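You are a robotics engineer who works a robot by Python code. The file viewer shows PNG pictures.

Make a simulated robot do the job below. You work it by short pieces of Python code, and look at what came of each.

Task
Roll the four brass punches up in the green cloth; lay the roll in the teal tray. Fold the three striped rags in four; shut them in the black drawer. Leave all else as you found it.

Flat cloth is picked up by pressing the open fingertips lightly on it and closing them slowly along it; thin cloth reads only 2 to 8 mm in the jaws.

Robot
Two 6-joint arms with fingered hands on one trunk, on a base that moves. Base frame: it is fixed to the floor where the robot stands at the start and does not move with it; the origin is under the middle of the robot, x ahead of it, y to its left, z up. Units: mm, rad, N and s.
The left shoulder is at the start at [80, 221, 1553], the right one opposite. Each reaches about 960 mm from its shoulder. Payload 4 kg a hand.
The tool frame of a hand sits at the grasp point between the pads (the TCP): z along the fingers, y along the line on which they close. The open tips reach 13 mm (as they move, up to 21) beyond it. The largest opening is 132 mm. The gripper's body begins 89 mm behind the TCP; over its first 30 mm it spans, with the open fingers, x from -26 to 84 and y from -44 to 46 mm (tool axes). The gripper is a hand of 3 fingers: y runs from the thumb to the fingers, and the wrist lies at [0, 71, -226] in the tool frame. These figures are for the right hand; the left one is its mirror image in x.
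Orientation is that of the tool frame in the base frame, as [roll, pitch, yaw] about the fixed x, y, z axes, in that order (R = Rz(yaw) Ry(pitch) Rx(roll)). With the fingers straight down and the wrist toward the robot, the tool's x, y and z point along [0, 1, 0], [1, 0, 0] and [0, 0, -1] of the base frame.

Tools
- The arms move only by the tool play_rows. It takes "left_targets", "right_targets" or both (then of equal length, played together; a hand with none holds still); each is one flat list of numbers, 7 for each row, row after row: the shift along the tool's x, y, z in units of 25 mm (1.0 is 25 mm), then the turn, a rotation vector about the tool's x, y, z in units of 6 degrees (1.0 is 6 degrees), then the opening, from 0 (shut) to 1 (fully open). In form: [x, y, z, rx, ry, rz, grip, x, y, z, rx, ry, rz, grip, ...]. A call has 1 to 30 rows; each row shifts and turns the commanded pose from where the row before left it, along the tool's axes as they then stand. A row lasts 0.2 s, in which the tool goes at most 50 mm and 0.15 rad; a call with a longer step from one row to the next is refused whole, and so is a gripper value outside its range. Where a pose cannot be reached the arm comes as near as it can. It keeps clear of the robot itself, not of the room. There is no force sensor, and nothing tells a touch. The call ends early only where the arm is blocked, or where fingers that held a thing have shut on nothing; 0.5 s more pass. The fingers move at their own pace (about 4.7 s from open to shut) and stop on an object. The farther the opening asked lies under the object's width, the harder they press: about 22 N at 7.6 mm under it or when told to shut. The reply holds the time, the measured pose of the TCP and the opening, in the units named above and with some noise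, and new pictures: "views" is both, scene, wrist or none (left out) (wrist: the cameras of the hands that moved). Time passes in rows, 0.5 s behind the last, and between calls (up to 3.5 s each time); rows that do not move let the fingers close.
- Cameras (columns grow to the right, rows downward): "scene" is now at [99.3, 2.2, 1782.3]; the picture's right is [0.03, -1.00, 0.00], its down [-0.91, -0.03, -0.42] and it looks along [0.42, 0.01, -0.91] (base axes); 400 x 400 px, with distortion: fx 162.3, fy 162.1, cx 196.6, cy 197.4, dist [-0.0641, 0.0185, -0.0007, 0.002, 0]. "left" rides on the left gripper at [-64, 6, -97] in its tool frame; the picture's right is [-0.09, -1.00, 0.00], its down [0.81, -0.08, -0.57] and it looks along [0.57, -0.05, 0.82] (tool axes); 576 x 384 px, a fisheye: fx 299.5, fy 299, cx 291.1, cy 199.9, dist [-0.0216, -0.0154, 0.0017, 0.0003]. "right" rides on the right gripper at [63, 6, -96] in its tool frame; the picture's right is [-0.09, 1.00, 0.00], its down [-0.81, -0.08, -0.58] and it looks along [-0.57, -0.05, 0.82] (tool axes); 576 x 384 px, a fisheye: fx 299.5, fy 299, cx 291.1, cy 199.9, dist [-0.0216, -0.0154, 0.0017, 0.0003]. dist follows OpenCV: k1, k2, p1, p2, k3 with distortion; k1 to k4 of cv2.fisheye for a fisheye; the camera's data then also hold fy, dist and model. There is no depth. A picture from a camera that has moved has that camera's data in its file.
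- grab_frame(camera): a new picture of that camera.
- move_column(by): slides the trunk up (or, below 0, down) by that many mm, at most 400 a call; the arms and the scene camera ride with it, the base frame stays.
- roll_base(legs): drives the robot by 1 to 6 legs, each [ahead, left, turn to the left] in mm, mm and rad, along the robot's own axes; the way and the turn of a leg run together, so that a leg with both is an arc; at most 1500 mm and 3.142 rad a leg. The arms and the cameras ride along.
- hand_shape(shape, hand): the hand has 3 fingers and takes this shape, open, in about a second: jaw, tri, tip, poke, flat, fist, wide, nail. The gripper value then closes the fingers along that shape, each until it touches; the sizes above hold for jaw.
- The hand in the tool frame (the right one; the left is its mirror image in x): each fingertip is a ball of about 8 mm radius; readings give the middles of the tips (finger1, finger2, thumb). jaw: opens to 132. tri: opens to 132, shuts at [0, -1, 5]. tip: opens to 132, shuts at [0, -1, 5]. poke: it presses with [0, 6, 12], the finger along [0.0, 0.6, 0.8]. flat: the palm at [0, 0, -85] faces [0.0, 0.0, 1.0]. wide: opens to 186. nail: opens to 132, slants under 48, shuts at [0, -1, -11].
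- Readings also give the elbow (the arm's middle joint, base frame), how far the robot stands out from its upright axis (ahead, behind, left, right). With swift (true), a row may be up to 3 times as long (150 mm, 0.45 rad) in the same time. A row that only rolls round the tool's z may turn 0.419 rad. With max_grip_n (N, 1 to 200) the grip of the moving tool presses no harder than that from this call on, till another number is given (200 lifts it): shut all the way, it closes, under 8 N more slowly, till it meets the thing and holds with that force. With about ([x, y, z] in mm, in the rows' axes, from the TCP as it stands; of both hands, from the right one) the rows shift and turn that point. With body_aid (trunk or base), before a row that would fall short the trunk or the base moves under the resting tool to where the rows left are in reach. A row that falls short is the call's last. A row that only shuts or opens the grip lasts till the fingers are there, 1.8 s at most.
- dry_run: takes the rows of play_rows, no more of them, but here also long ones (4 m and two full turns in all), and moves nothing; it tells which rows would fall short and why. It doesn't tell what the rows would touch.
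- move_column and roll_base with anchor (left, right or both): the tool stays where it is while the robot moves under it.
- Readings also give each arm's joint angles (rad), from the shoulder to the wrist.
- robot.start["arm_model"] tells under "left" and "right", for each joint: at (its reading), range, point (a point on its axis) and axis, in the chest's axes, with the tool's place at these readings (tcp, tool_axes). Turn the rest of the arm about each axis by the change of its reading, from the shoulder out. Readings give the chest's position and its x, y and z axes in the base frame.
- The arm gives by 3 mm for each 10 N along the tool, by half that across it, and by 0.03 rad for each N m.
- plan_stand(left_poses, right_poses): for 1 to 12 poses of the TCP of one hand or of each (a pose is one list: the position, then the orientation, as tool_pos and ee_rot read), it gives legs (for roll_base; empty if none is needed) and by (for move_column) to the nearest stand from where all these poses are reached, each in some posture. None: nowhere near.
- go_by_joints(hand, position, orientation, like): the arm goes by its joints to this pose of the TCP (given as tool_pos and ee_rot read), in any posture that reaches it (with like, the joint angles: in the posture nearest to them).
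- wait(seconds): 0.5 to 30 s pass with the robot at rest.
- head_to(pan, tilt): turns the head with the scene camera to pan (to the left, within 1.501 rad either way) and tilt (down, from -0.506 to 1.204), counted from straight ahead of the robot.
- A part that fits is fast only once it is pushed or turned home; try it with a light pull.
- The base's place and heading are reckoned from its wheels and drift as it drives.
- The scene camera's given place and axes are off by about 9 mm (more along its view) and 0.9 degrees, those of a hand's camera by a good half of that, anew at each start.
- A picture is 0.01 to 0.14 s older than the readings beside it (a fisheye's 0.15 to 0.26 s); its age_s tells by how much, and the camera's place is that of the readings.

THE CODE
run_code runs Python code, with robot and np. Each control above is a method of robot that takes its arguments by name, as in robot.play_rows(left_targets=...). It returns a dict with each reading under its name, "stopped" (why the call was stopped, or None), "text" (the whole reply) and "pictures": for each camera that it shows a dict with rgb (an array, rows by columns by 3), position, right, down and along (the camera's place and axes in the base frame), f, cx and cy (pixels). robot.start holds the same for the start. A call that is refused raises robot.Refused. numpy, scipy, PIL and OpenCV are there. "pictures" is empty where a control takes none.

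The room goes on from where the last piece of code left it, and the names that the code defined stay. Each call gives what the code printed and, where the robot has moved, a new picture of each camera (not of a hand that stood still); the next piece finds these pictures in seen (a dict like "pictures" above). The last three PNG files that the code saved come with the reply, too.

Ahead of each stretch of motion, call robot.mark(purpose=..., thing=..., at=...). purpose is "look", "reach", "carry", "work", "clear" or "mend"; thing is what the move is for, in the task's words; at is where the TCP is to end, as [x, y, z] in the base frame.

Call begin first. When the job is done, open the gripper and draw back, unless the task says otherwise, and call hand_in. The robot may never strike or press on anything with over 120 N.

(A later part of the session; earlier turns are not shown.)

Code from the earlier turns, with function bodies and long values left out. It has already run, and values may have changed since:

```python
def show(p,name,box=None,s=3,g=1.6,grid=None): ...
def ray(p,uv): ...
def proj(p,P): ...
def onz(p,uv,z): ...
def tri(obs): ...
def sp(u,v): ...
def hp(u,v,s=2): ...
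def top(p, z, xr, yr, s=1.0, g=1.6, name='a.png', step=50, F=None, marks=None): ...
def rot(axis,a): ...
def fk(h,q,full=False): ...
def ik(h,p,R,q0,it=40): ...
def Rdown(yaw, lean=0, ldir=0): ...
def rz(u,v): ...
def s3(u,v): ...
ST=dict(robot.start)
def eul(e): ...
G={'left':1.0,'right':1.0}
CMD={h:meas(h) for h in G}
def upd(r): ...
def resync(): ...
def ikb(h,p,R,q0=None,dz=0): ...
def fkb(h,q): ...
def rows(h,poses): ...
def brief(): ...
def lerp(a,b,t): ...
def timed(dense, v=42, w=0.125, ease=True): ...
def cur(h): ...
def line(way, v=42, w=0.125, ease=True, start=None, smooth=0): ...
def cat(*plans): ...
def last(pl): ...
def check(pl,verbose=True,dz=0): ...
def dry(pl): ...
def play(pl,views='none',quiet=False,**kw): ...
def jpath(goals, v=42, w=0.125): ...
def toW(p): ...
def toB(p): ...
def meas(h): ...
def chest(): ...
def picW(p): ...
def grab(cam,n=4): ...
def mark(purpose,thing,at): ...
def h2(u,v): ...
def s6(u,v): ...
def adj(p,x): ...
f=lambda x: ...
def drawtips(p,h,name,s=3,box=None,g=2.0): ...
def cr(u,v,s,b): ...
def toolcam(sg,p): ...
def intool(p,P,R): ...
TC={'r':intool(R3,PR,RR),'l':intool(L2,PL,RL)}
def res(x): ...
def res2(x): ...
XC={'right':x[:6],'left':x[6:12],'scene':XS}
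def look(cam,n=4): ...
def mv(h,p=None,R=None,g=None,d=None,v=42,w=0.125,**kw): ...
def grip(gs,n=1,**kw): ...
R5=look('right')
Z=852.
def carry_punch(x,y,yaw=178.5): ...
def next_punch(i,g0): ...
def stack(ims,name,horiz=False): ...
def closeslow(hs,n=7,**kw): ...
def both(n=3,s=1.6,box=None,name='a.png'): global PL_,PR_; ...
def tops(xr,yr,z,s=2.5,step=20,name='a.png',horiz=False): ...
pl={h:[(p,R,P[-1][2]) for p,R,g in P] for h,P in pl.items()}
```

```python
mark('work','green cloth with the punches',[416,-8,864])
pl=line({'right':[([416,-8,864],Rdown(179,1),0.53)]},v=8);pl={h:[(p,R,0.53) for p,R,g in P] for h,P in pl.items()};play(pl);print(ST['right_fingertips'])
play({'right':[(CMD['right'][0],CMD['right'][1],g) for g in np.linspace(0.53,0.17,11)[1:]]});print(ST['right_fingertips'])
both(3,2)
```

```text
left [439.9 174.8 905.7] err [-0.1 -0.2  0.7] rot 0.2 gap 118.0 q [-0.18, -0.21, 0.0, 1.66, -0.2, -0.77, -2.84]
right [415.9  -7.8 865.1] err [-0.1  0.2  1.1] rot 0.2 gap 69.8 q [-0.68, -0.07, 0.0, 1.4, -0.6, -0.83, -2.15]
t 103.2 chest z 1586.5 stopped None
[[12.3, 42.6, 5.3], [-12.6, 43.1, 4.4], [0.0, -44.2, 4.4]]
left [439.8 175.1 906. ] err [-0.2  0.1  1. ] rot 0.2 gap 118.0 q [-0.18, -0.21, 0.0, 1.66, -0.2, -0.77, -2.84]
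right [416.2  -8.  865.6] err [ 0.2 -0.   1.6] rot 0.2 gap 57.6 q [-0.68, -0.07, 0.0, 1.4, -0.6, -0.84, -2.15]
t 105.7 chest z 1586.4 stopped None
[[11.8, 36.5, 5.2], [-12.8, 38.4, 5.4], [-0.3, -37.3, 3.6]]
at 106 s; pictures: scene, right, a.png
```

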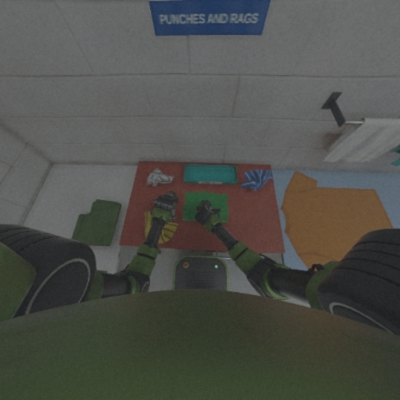

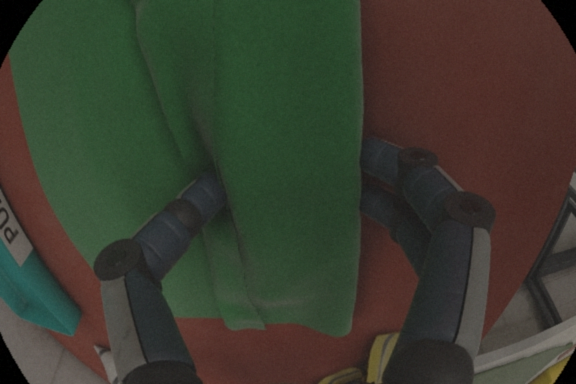

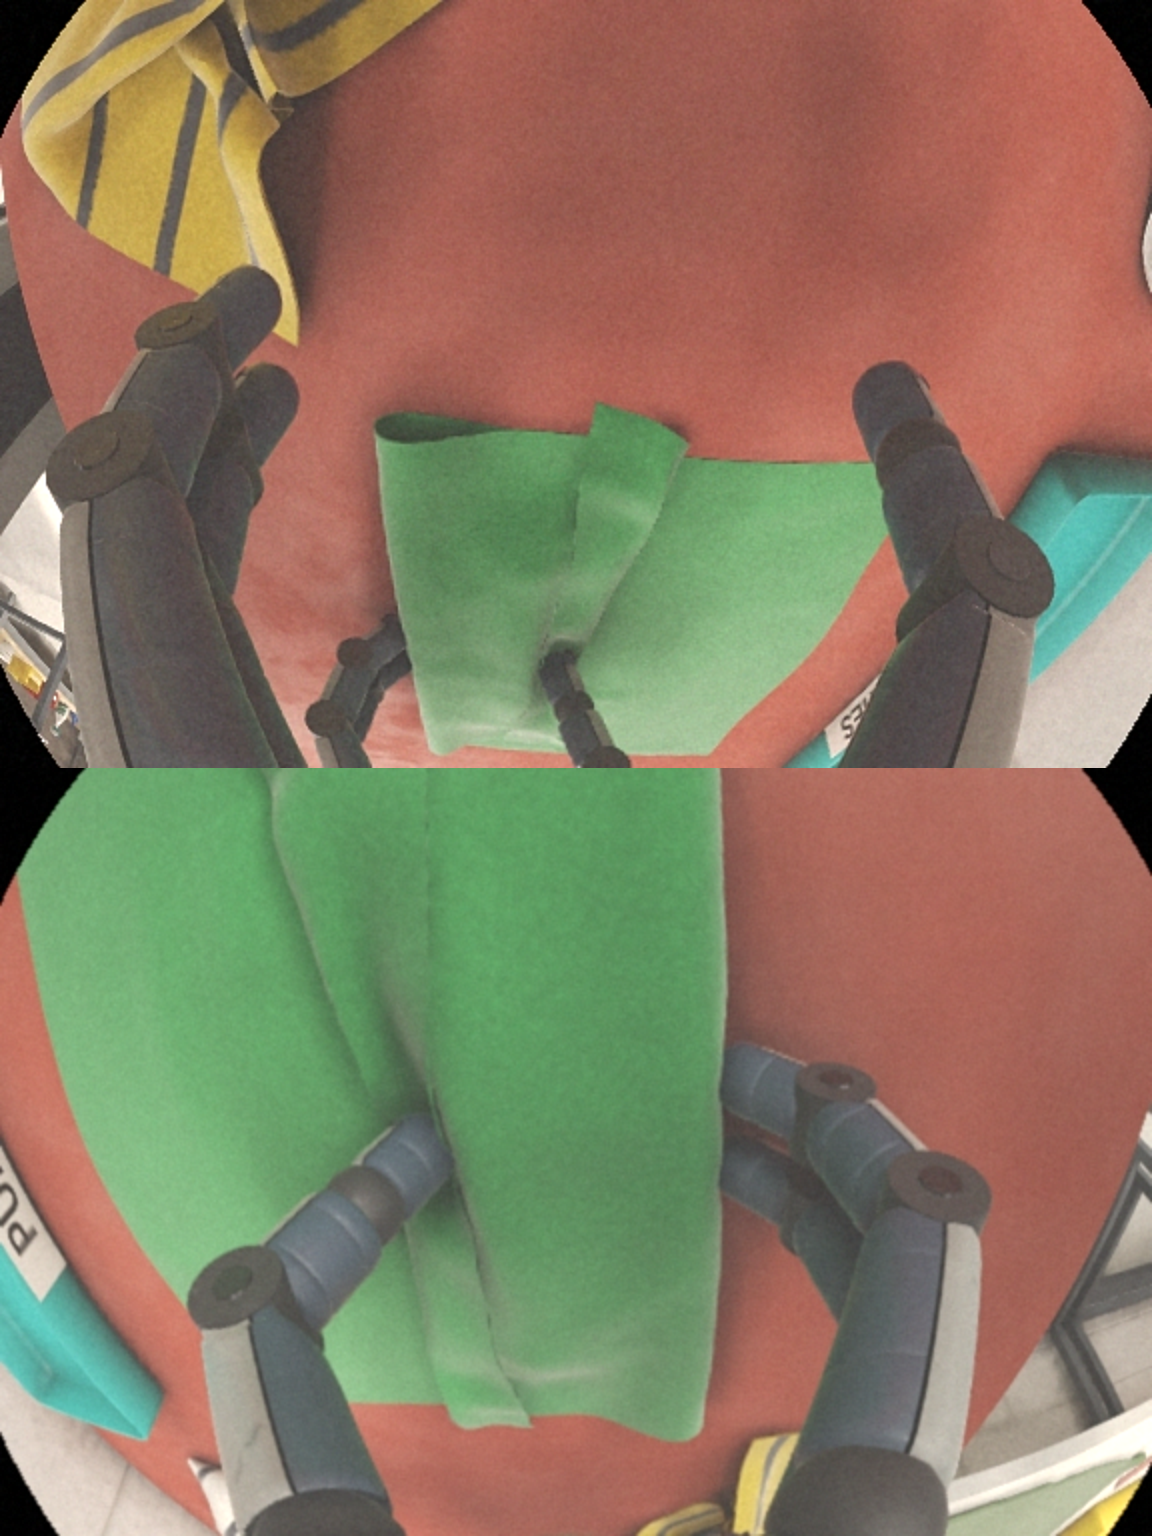

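```python
tc=adj(TC['r'],XC['right'])
def onx(uv,x):
    d=ray(tc,[uv])[0];return tc['position']+d*(x-tc['position'][0])/d[0]
for nm,uv,x in (('th29 mid',(131,256),10),('th29 dist',(203,213),7),('th81 mid',(107,266),10),('th81 dist',(162,215),7),('th132 mid',(113,258),10),('f29 mid',(443,205),22),('f29 dist',(384,156),21),('f81 mid',(482,210),22),('f81 dist',(438,158),21)): print(nm,onx(uv,x))
for dz in (0,-100,-200,-280):
  for x in (430,490,550):
    q=np.array(ST['right_joint angles']);s=''
    for ln in (30,15,0,-15,-30,-45,-60,-75,-90):
        q2,e=ikb('right',[x,-8,875],Rdown(179,ln),q,dz)
        if e<1: q=q2;s+=' %d:(%.1f,%.1f,%.2f)'%(ln,q[4],q[5],q[6])
        else: s+=' %d:X'%ln
    print(dz,x,s)
```

```text
th29 mid [ 10.  -53.  -46.7]
th29 dist [  7.  -32.3 -20.1]
th81 mid [ 10.  -61.8 -51.9]
th81 dist [  7.  -51.1 -19.7]
th132 mid [ 10.  -60.9 -47.8]
f29 mid [ 22.   49.1 -45.2]
f29 dist [ 21.   39.3 -11. ]
f81 mid [ 22.   61.4 -49.4]
f81 dist [ 21.   61.  -14.5]
0 430  30:(-1.5,-0.8,-1.30) 15:(-1.0,-0.8,-1.80) 0:(-0.6,-0.9,-2.22) -15:(-0.3,-1.0,-2.47) -30:(-0.1,-1.1,-2.61) -45:(0.0,-1.1,-2.71) -60:X -75:X -90:X
0 490  30:(-1.5,-0.7,-1.31) 15:(-0.9,-0.7,-1.89) 0:(-0.5,-0.8,-2.31) -15:(-0.3,-0.9,-2.53) -30:(-0.1,-1.0,-2.66) -45:X -60:X -75:X -90:X
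0 550  30:(-1.6,-0.6,-1.28) 15:(-0.9,-0.6,-1.93) 0:(-0.5,-0.7,-2.35) -15:(-0.3,-0.8,-2.56) -30:X -45:X -60:X -75:X -90:X
-100 430  30:(-1.2,-0.9,-1.69) 15:(-0.8,-0.9,-2.10) 0:(-0.5,-1.1,-2.39) -15:(-0.2,-1.3,-2.55) -30:(-0.1,-1.5,-2.64) -45:(0.0,-1.6,-2.70) -60:(0.1,-1.6,-2.76) -75:X -90:X
-100 490  30:(-1.2,-0.8,-1.78) 15:(-0.7,-0.9,-2.22) 0:(-0.4,-1.1,-2.48) -15:(-0.2,-1.3,-2.61) -30:(-0.1,-1.4,-2.69) -45:(0.0,-1.5,-2.75) -60:X -75:X -90:X
-100 550  30:(-1.1,-0.7,-1.84) 15:(-0.7,-0.8,-2.30) 0:(-0.4,-1.0,-2.54) -15:(-0.2,-1.2,-2.66) -30:(-0.1,-1.3,-2.73) -45:X -60:X -75:X -90:X
-200 430  30:(-1.0,-1.0,-2.01) 15:(-0.7,-1.2,-2.33) 0:(-0.4,-1.4,-2.52) -15:(-0.2,-1.6,-2.62) -30:(-0.1,-1.8,-2.67) -45:(0.0,-1.9,-2.69) -60:(0.1,-1.9,-2.71) -75:(0.2,-1.9,-2.76) -90:X
-200 490  30:(-0.9,-0.9,-2.12) 15:(-0.6,-1.1,-2.43) 0:(-0.4,-1.3,-2.59) -15:(-0.2,-1.5,-2.68) -30:(-0.1,-1.7,-2.72) -45:(0.0,-1.8,-2.74) -60:(0.1,-1.8,-2.77) -75:X -90:X
-200 550  30:(-0.9,-0.8,-2.21) 15:(-0.5,-1.0,-2.50) 0:(-0.3,-1.3,-2.64) -15:(-0.2,-1.5,-2.71) -30:(-0.1,-1.6,-2.75) -45:(0.0,-1.6,-2.78) -60:X -75:X -90:X
-280 430  30:(-0.9,-1.1,-2.24) 15:(-0.6,-1.4,-2.48) 0:(-0.4,-1.6,-2.62) -15:(-0.2,-1.8,-2.67) -30:(-0.1,-2.0,-2.69) -45:X -60:X -75:X -90:X
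-280 490  30:(-0.8,-1.1,-2.35) 15:(-0.5,-1.3,-2.56) 0:(-0.4,-1.5,-2.67) -15:(-0.2,-1.8,-2.72) -30:(-0.1,-1.9,-2.73) -45:(0.0,-2.0,-2.73) -60:X -75:(0.2,-2.0,-2.78) -90:X
-280 550  30:(-0.7,-1.0,-2.43) 15:(-0.5,-1.2,-2.62) 0:(-0.3,-1.5,-2.71) -15:(-0.2,-1.7,-2.75) -30:(-0.1,-1.8,-2.77) -45:(0.0,-1.9,-2.78) -60:(0.1,-1.8,-2.80) -75:X -90:X
at 106 s; pictures: none, as the robot has not moved
```

```python
print(ikb('left',*CMD['left'],dz=-180))
mark('work','green cloth with the punches',[430,-8,890])
r=upd(robot.move_column(by=-180,anchor='both'));brief()
def tipball(h,which='thumb'):
    p,R=CMD[h];t=np.array(ST[h+'_fingertips']);return p+R@(t[2] if which=='thumb' else t[:2].mean(0))
def pose_by_thumb(T,lean,gap,yaw=179):
    R=Rdown(yaw,lean);return np.array(T)-R@np.array([0,-(gap/2+8.3),4.])
T=tipball('right');print(T)
resync();G['right']=0.17
P=[(pose_by_thumb([453.5+0.1*-ln,-8,860.5],ln,57.6),Rdown(179,ln),0.17) for ln in np.linspace(1,-32,9)[1:]]
pl={'right':P}
if check(pl): play(pl)
both(3,2)
```

```text
(array([-0.2, -0.2,  0. ,  2.2, -0.1, -1.3, -2.9]), np.float64(0.05457666312482536))
left [439.5 174.9 906.2] err [-0.5 -0.1  1.2] rot 0.1 gap 118.0 q [-0.18, -0.2, 0.0, 2.17, -0.14, -1.29, -2.94]
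right [416.3  -7.7 868.7] err [0.3 0.3 4.7] rot 0.4 gap 56.2 q [-0.68, -0.11, 0.0, 1.98, -0.45, -1.3, -2.45]
t 109.1 chest z 1406.8 stopped None
[451.5  -8.8 861.5]
check right 8 rows margin 0.26 jump 0.07 bad [] qend [-0.48, 0.23, 0.0, 1.63, -0.07, -1.74, -2.67]
STOPPED time: 110.9
left_tool_pos: [812.6, 367.5, 905.7]
left_ee_rot: [-3.142, 0.0, -1.718]
left_finger_gap: 118.0
left_shape: jaw
left_fingertips: [[-12.3, 67.6, 4.7], [11.9, 67.7, 5.1], [0.4, -68.2, 4.6]]
left_joint angles: [-0.18, -0.201, 0.0, 2.178, -0.141, -1.292, -2.941]
left_elbow: [432.0, 493.0, 1032.0]
right_tool_pos: [765.1, 189.7, 877.1]
right_ee_rot: [2.651, -0.011, -1.769]
right_finger_gap: 29.4
right_shape: jaw
right_fingertips: [[11.3, 23.9, 6.0], [-11.6, 23.6, 6.9], [-0.5, -24.1, 4.1]]
right_joint angles: [-0.497, 0.175, 0.0, 1.7, -0.113, -1.698, -2.649]
right_elbow: [486.0, 78.0, 1044.0]
right joints allow a turn about the tool's z of: [0.698, -0.349]
trunk travel left (down, up): [-659.0, 181.0]
robot x, y, heading: [347.9, 273.9, -0.18]
stands out: [540.0, 290.0, 300.0, 320.0]
chest position: [352.0, 277.1, 1406.7]
chest axes: [[0.984, -0.1781, -0.0022], [0.1781, 0.984, -0.0006], [0.0022, 0.0002, 1.0]]
head pan, tilt: [0.028, 1.14]
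stopped in row 8 (right hand): the held thing left the tool; the commanded pose is now the measured one
left [440.2 175.2 905.7] err [ 0.8  0.3 -0.5] rot 0.0 gap 118.0 q [-0.18, -0.2, 0.0, 2.18, -0.14, -1.29, -2.94]
right [425.3  -8.2 877.1] err [-2.  -0.8 -6.4] rot 3.9 gap 29.4 q [-0.5, 0.18, 0.0, 1.7, -0.11, -1.7, -2.65]
t 110.9 chest z 1406.7 stopped stopped in row 8 (right hand): the held thing left the tool; the commanded pose is now the measured one
at 112 s; pictures: scene, right, a.png
```

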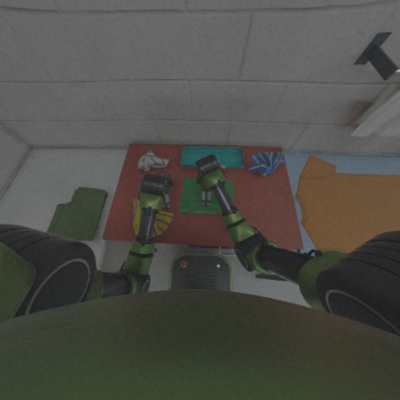

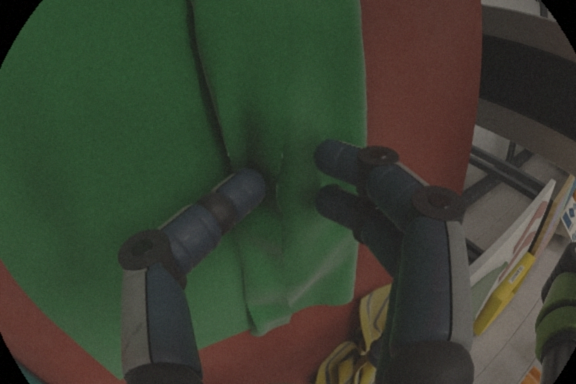

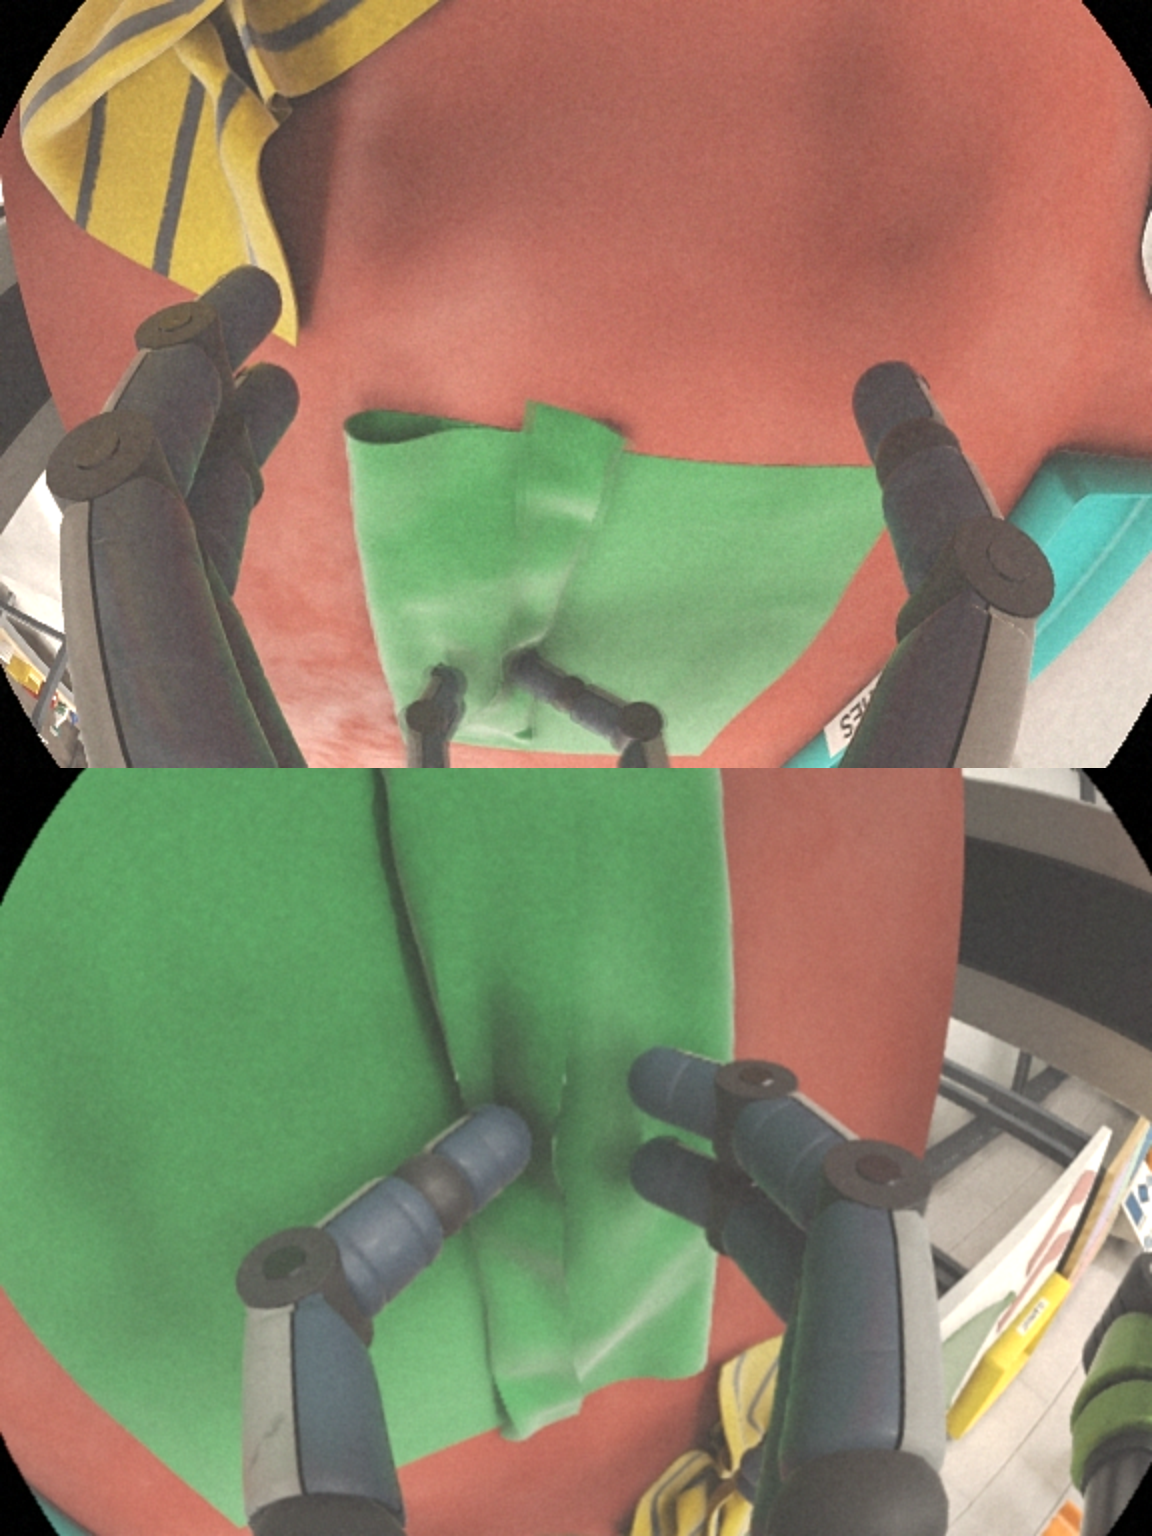

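```python
tops((340,600),(-190,190),Z+5);S=look('scene',8);top(S,Z+5,(300,640),(-220,220),2,2.0,name='b.png',step=20)
```

```text
at 112 s; pictures: a.png, b.png
```

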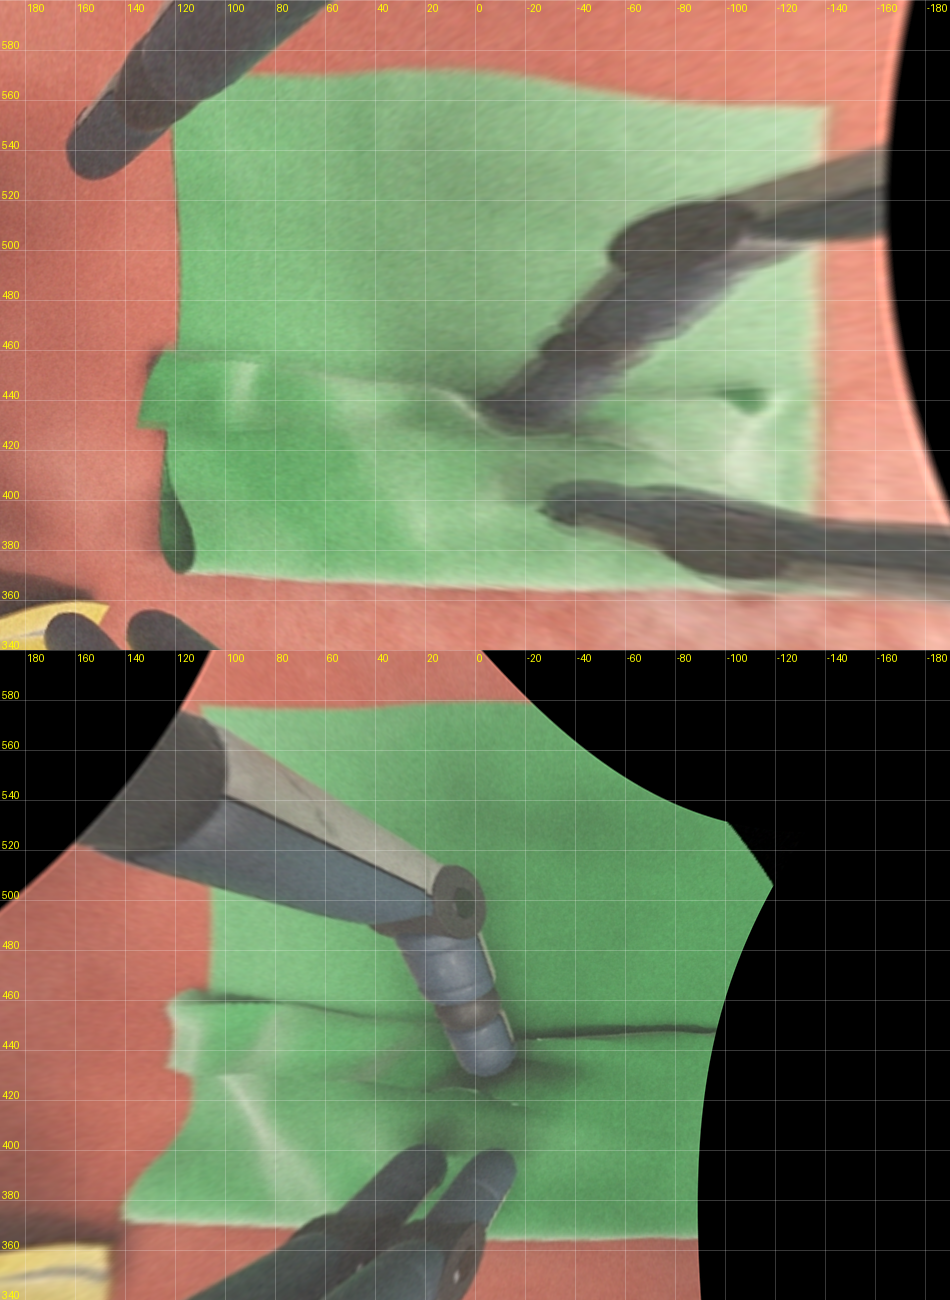

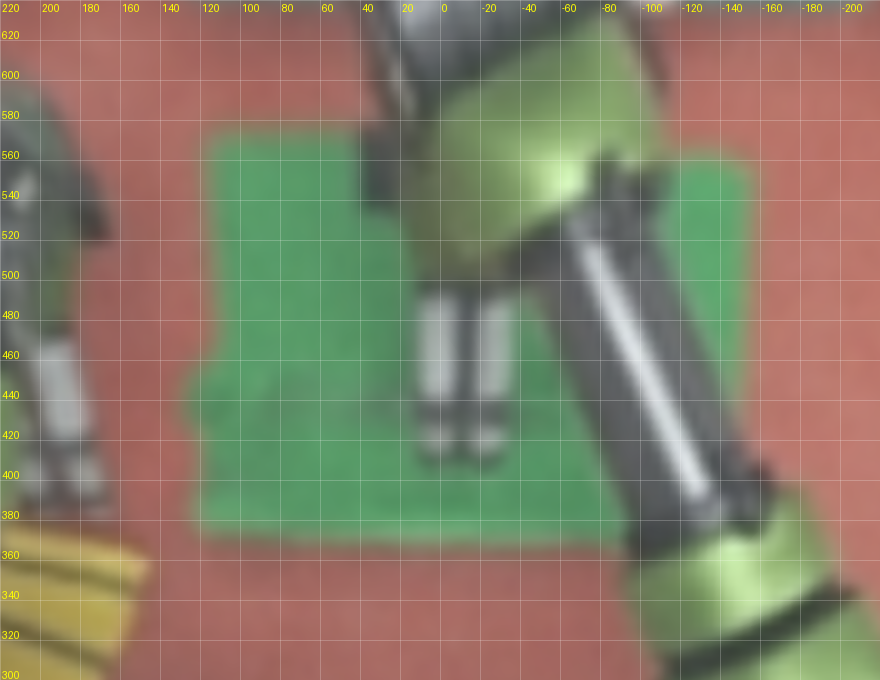

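```python
mark('mend','green cloth',[440,-70,878])
gp=0.6;gap=79
def th(h,x,y,z,ln=-14): 
    yaw=177 if h=='right' else -177
    return (pose_by_thumb([x,y,z],ln,gap,yaw),Rdown(yaw,ln),gp)
pl=line({'right':[(CMD['right'][0]+[3,-3,22],Rdown(178,-24),gp),th('right',434,-72,Z+28),th('right',435,-72,Z+7.5)],
 'left':[(CMD['left'][0]+[-15,-45,0],Rdown(-177,-6),gp),th('left',441,70,Z+28),th('left',442,70,Z+7.5)]},v=13,smooth=4)
pl={h:[(p,R,gp) for p,R,g in P] for h,P in pl.items()};pl['right'][0]=pl['right'][0][:2]+(0.22,)
check(pl);dry(pl)
```

```text
check right 12 rows margin 0.30 jump 0.05 bad [] qend [-0.47, -0.11, 0.0, 2.03, -0.23, -1.53, -2.66]
check left 12 rows margin 0.08 jump 0.04 bad [] qend [-0.49, -0.08, 0.0, 2.0, -0.24, -1.53, -2.64]
every row is in reach
left fingertips at the last pose, as now bent (base frame): [[686.0, 289.0, 887.0], [683.0, 265.0, 886.0], [815.0, 261.0, 855.0]]
right fingertips at the last pose, as now bent (base frame): [[696.0, 128.0, 874.0], [703.0, 151.0, 875.0], [737.0, 131.0, 866.0]]
at 112 s; pictures: scene
```

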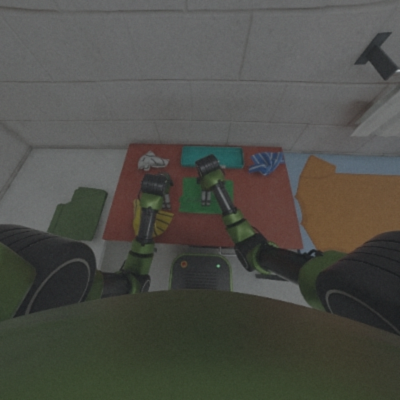

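```python
play(pl)
pl=line({'right':[th('right',492,-72,Z+7),th('right',500,-72,Z+35)],'left':[th('left',499,70,Z+7),th('left',507,70,Z+35)]},v=9)
if check(pl): play(pl)
both(3,1.6,name='b.png');tops((340,600),(-190,190),Z+5)
```

```text
left [396.8  66.6 877.1] err [ 0.1 -0.9  2.2] rot 0.3 gap 79.3 q [-0.49, -0.08, 0.0, 2.01, -0.24, -1.53, -2.64]
right [389.8 -70.  876.8] err [ 0.2 -0.5  1.9] rot 0.3 gap 79.2 q [-0.47, -0.11, 0.0, 2.04, -0.23, -1.53, -2.66]
t 114.5 chest z 1407.0 stopped None
check right 11 rows margin 0.26 jump 0.03 bad [] qend [-0.4, 0.07, 0.0, 1.91, -0.2, -1.57, -2.74]
check left 11 rows margin 0.27 jump 0.02 bad [] qend [-0.41, 0.09, 0.0, 1.88, -0.21, -1.57, -2.73]
left [461.3  67.  902.6] err [-0.4 -0.5  0.2] rot 0.1 gap 80.0 q [-0.42, 0.09, 0.0, 1.9, -0.21, -1.58, -2.72]
right [454.8 -70.6 903. ] err [ 0.1 -1.1  0.6] rot 0.2 gap 79.6 q [-0.4, 0.06, 0.0, 1.93, -0.2, -1.58, -2.74]
t 117.6 chest z 1406.7 stopped None
at 118 s; pictures: scene, right, left, b.png, a.png
```

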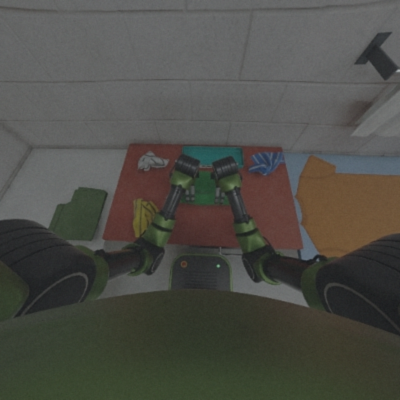

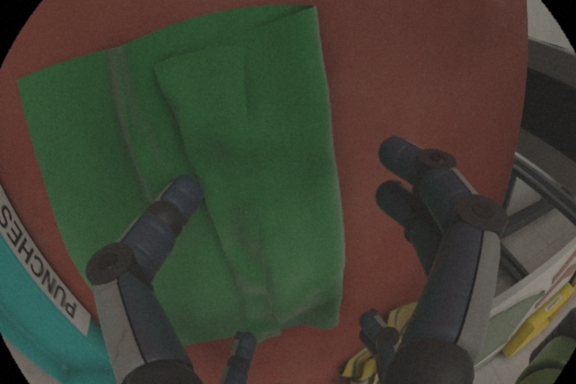

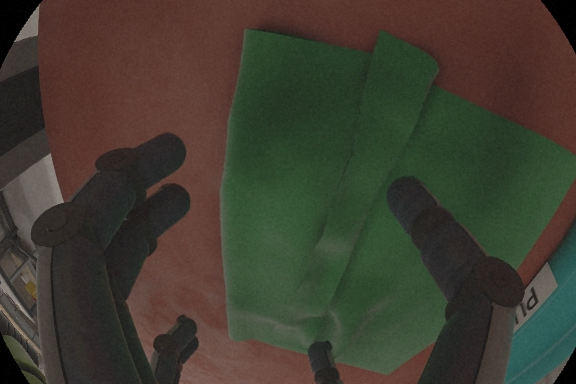

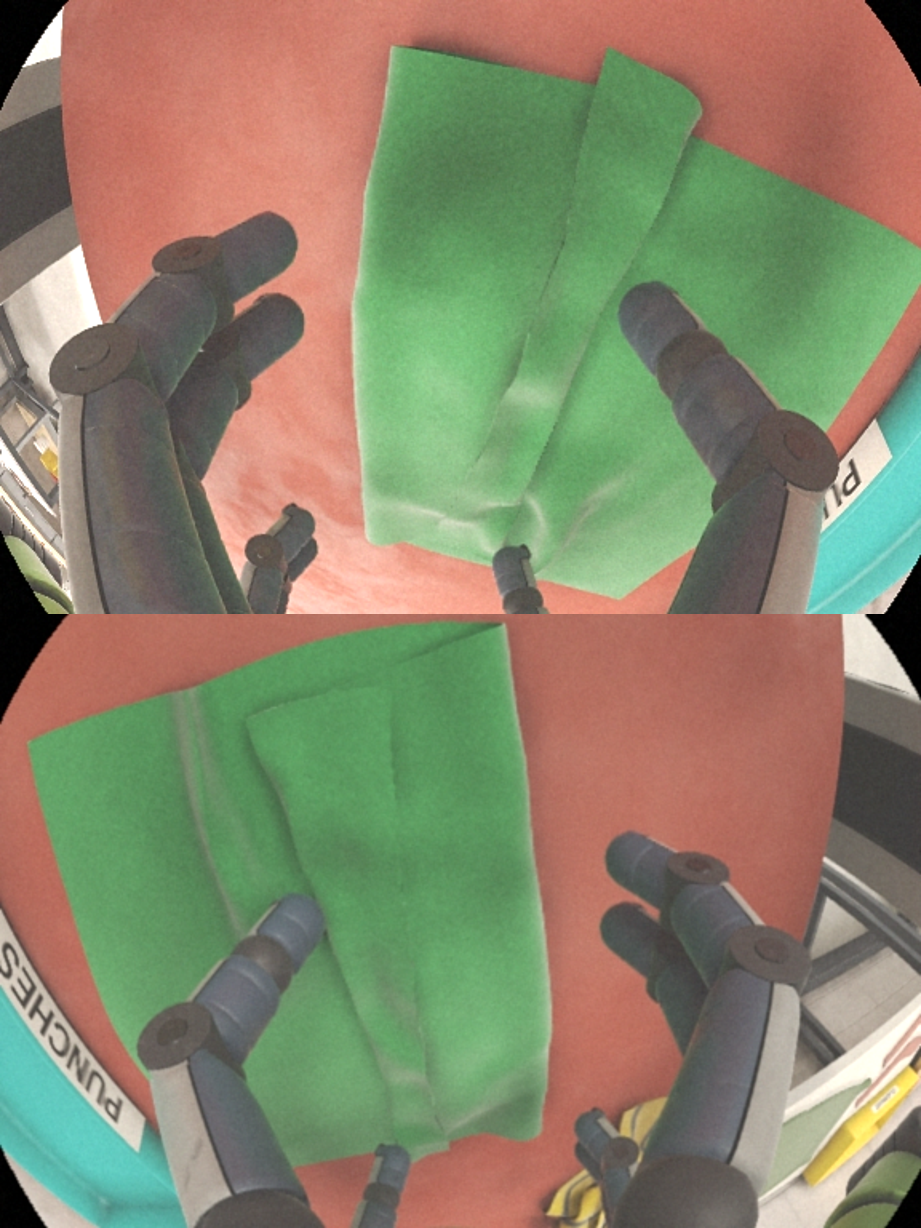

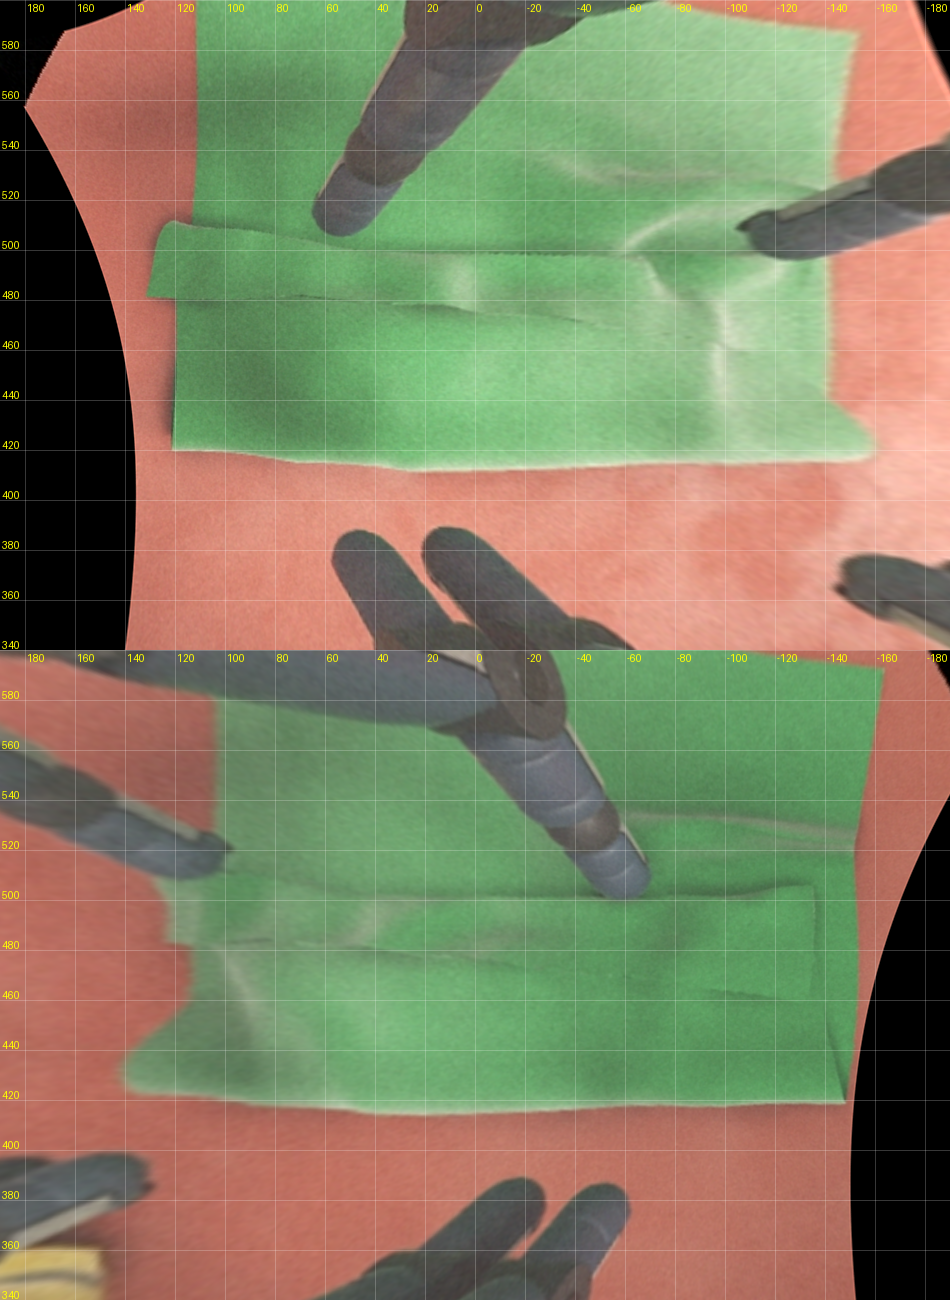

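```python
def thp(h,x,y,z,ln=-14,tilt=7):
    sg=1 if h=='left' else -1
    R=rot([1,0,0],-sg*np.radians(tilt))@Rdown(-177*sg,ln)
    return (np.array([x,y,z])-R@np.array([0,-(gap/2+8.3),4.]),R,gp)
YT={'right':-52,'left':42}
def TH(way,v=12,**kw): return line({h:[thp(h,x,YT[h],Z+z) for x,z in way] for h in G},v=v,**kw)
mark('work','green cloth with the punches',[380,-52,890])
pl=cat(p1:=TH([(428,36)],v=25),TH([(425,19.5)],v=8,start=last(p1)));print(thp('left',425,42,870)[1]);check(pl);dry(pl)
```

```text
[[ 0.1 -1.  -0.2]
 [-1.  -0.  -0.1]
 [ 0.1  0.2 -1. ]]
check left 9 rows margin 0.29 jump 0.05 bad [] qend [-0.5, -0.12, 0.0, 2.07, -0.14, -1.51, -2.59]
check right 9 rows margin 0.28 jump 0.05 bad [] qend [-0.46, -0.14, 0.0, 2.09, -0.13, -1.51, -2.63]
every row is in reach
left fingertips at the last pose, as now bent (base frame): [[684.0, 265.0, 893.0], [680.0, 241.0, 896.0], [775.0, 239.0, 871.0]]
right fingertips at the last pose, as now bent (base frame): [[663.0, 153.0, 893.0], [669.0, 176.0, 895.0], [758.0, 145.0, 871.0]]
at 118 s; pictures: scene
```

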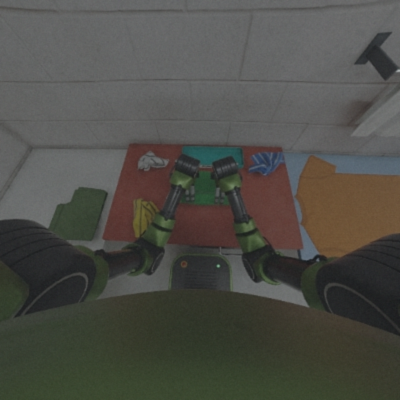

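```python
play(pl)
play(TH([(475,19.5)],v=8))
both(3,1.6,name='b.png');tops((380,640),(-190,190),Z+8)
```

```text
left [379.6  40.8 889. ] err [-0.  -0.6  1.9] rot 0.2 gap 79.6 q [-0.51, -0.12, 0.0, 2.07, -0.15, -1.52, -2.58]
right [380.7 -52.2 892. ] err [ 1.  -0.8  4.9] rot 0.8 gap 78.1 q [-0.46, -0.14, 0.0, 2.1, -0.13, -1.51, -2.63]
t 119.6 chest z 1407.1 stopped None
left [429.7  40.9 887. ] err [ 0.1 -0.5 -0.1] rot 0.1 gap 78.8 q [-0.44, -0.0, 0.0, 1.95, -0.12, -1.5, -2.64]
right [429.6 -52.  887.4] err [-0.1 -0.6  0.3] rot 0.1 gap 80.0 q [-0.4, -0.02, 0.0, 1.97, -0.1, -1.5, -2.68]
t 122.0 chest z 1406.7 stopped None
at 122 s; pictures: scene, right, left, b.png, a.png
```

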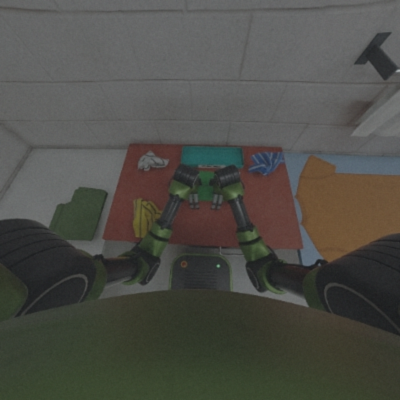

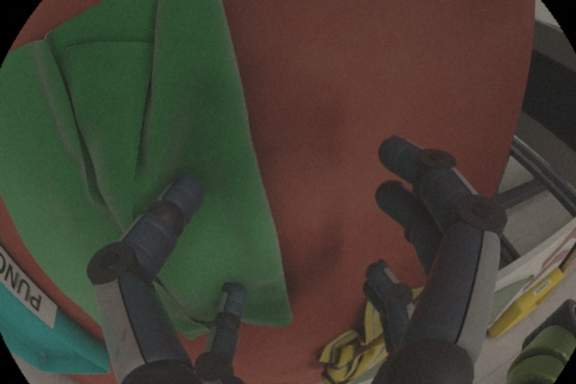

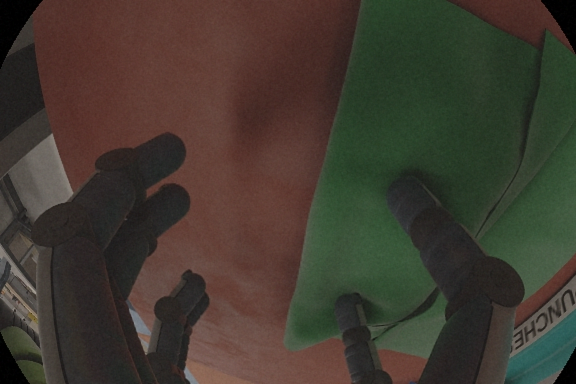

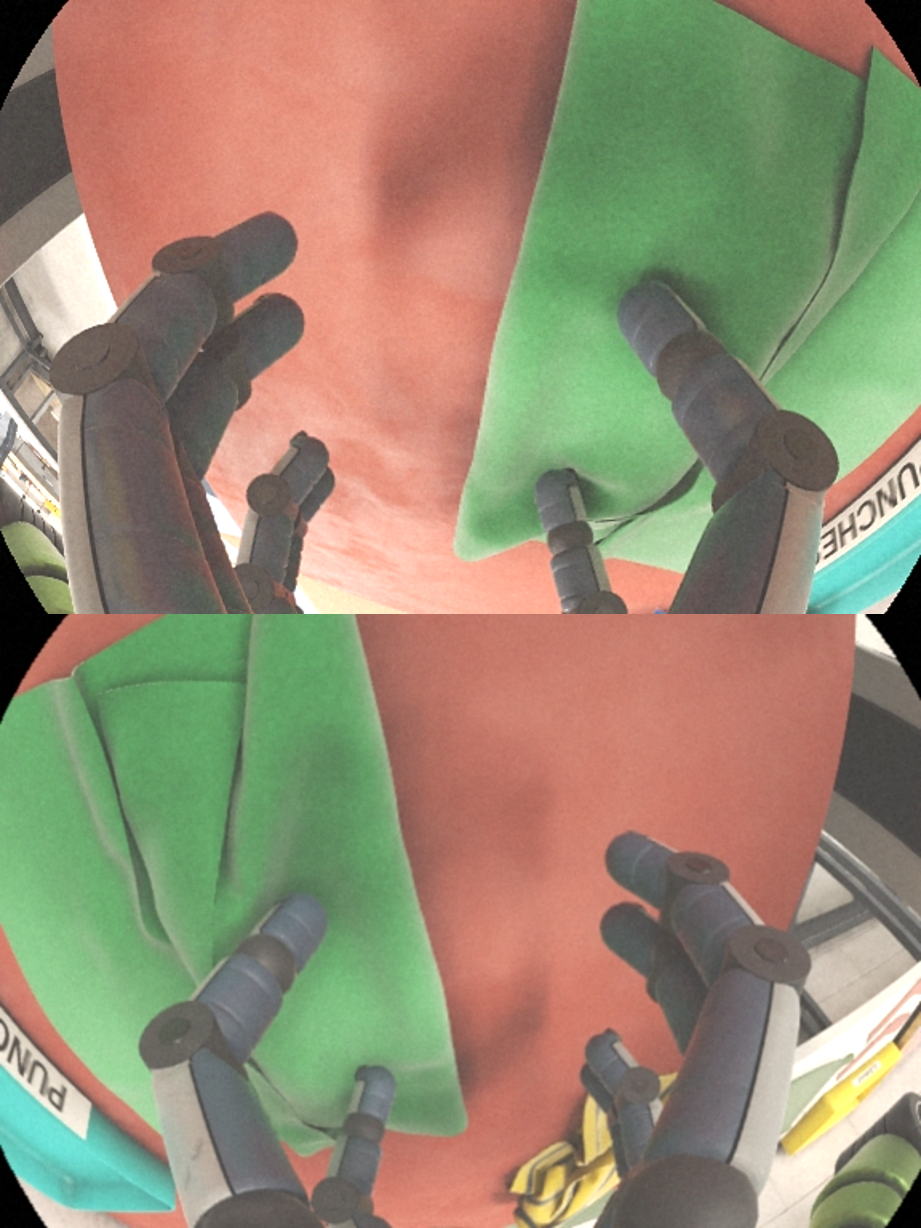

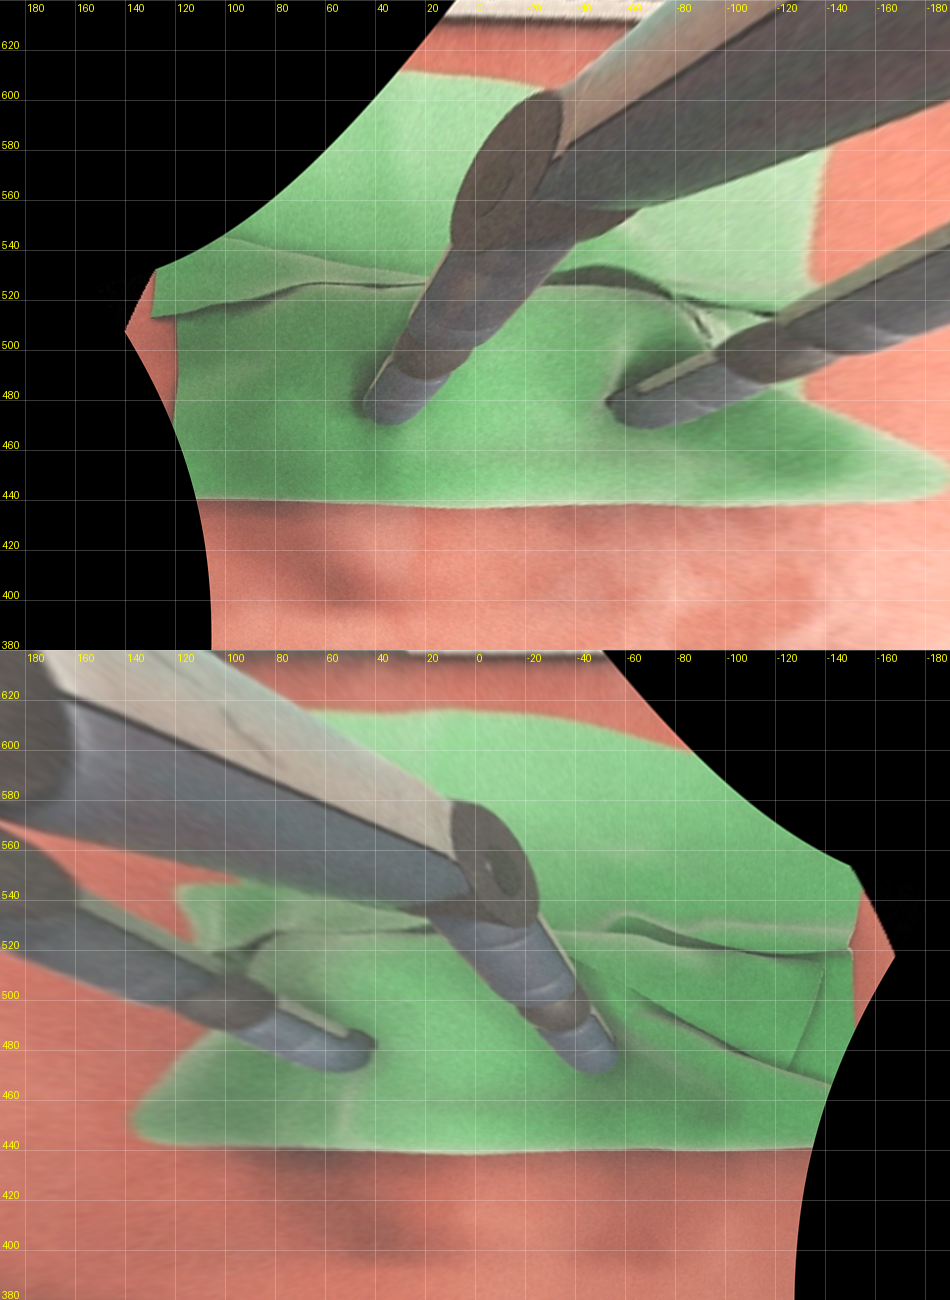

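```python
mark('mend','green cloth with the punches',[375,-52,886])
play(TH([(472,17.5),(418,18)],v=9))
pl=TH([(420,45)],v=14)
tgt={'right':([520,-120,915],Rdown(170,0),0.27),'left':([530,92,915],Rdown(-170,0),0.27)}
mark('reach','green cloth',tgt['right'][0])
p2=line({h:[tgt[h]] for h in G},v=25,start=last(pl));p2={h:[(p,R,0.27) for p,R,g in P] for h,P in p2.items()}
pl=cat(pl,p2)
if check(pl): play(pl)
both(3,1.6,name='b.png');tops((380,640),(-190,190),Z+4)
```

```text
left [373.3  41.  886.8] err [ 0.6 -0.4  1.2] rot 0.4 gap 79.3 q [-0.52, -0.14, 0.0, 2.09, -0.16, -1.51, -2.57]
right [374.1 -52.  887.8] err [ 1.5 -0.6  2.2] rot 0.7 gap 79.3 q [-0.47, -0.16, 0.0, 2.11, -0.14, -1.5, -2.62]
t 124.2 chest z 1406.8 stopped None
check left 10 rows margin 0.35 jump 0.04 bad [] qend [-0.36, 0.11, 0.0, 1.87, -0.34, -1.37, -2.64]
check right 10 rows margin 0.29 jump 0.04 bad [] qend [-0.29, 0.06, 0.0, 1.93, -0.3, -1.36, -2.71]
left [529.9  91.8 915.3] err [-0.1 -0.2  0.3] rot 0.0 gap 34.4 q [-0.37, 0.1, 0.0, 1.88, -0.34, -1.38, -2.64]
right [ 519.1 -120.9  915.1] err [-0.9 -0.9  0.1] rot 0.2 gap 35.2 q [-0.29, 0.05, 0.0, 1.95, -0.3, -1.36, -2.71]
t 127.0 chest z 1406.7 stopped None
at 127 s; pictures: scene, right, left, b.png, a.png
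```

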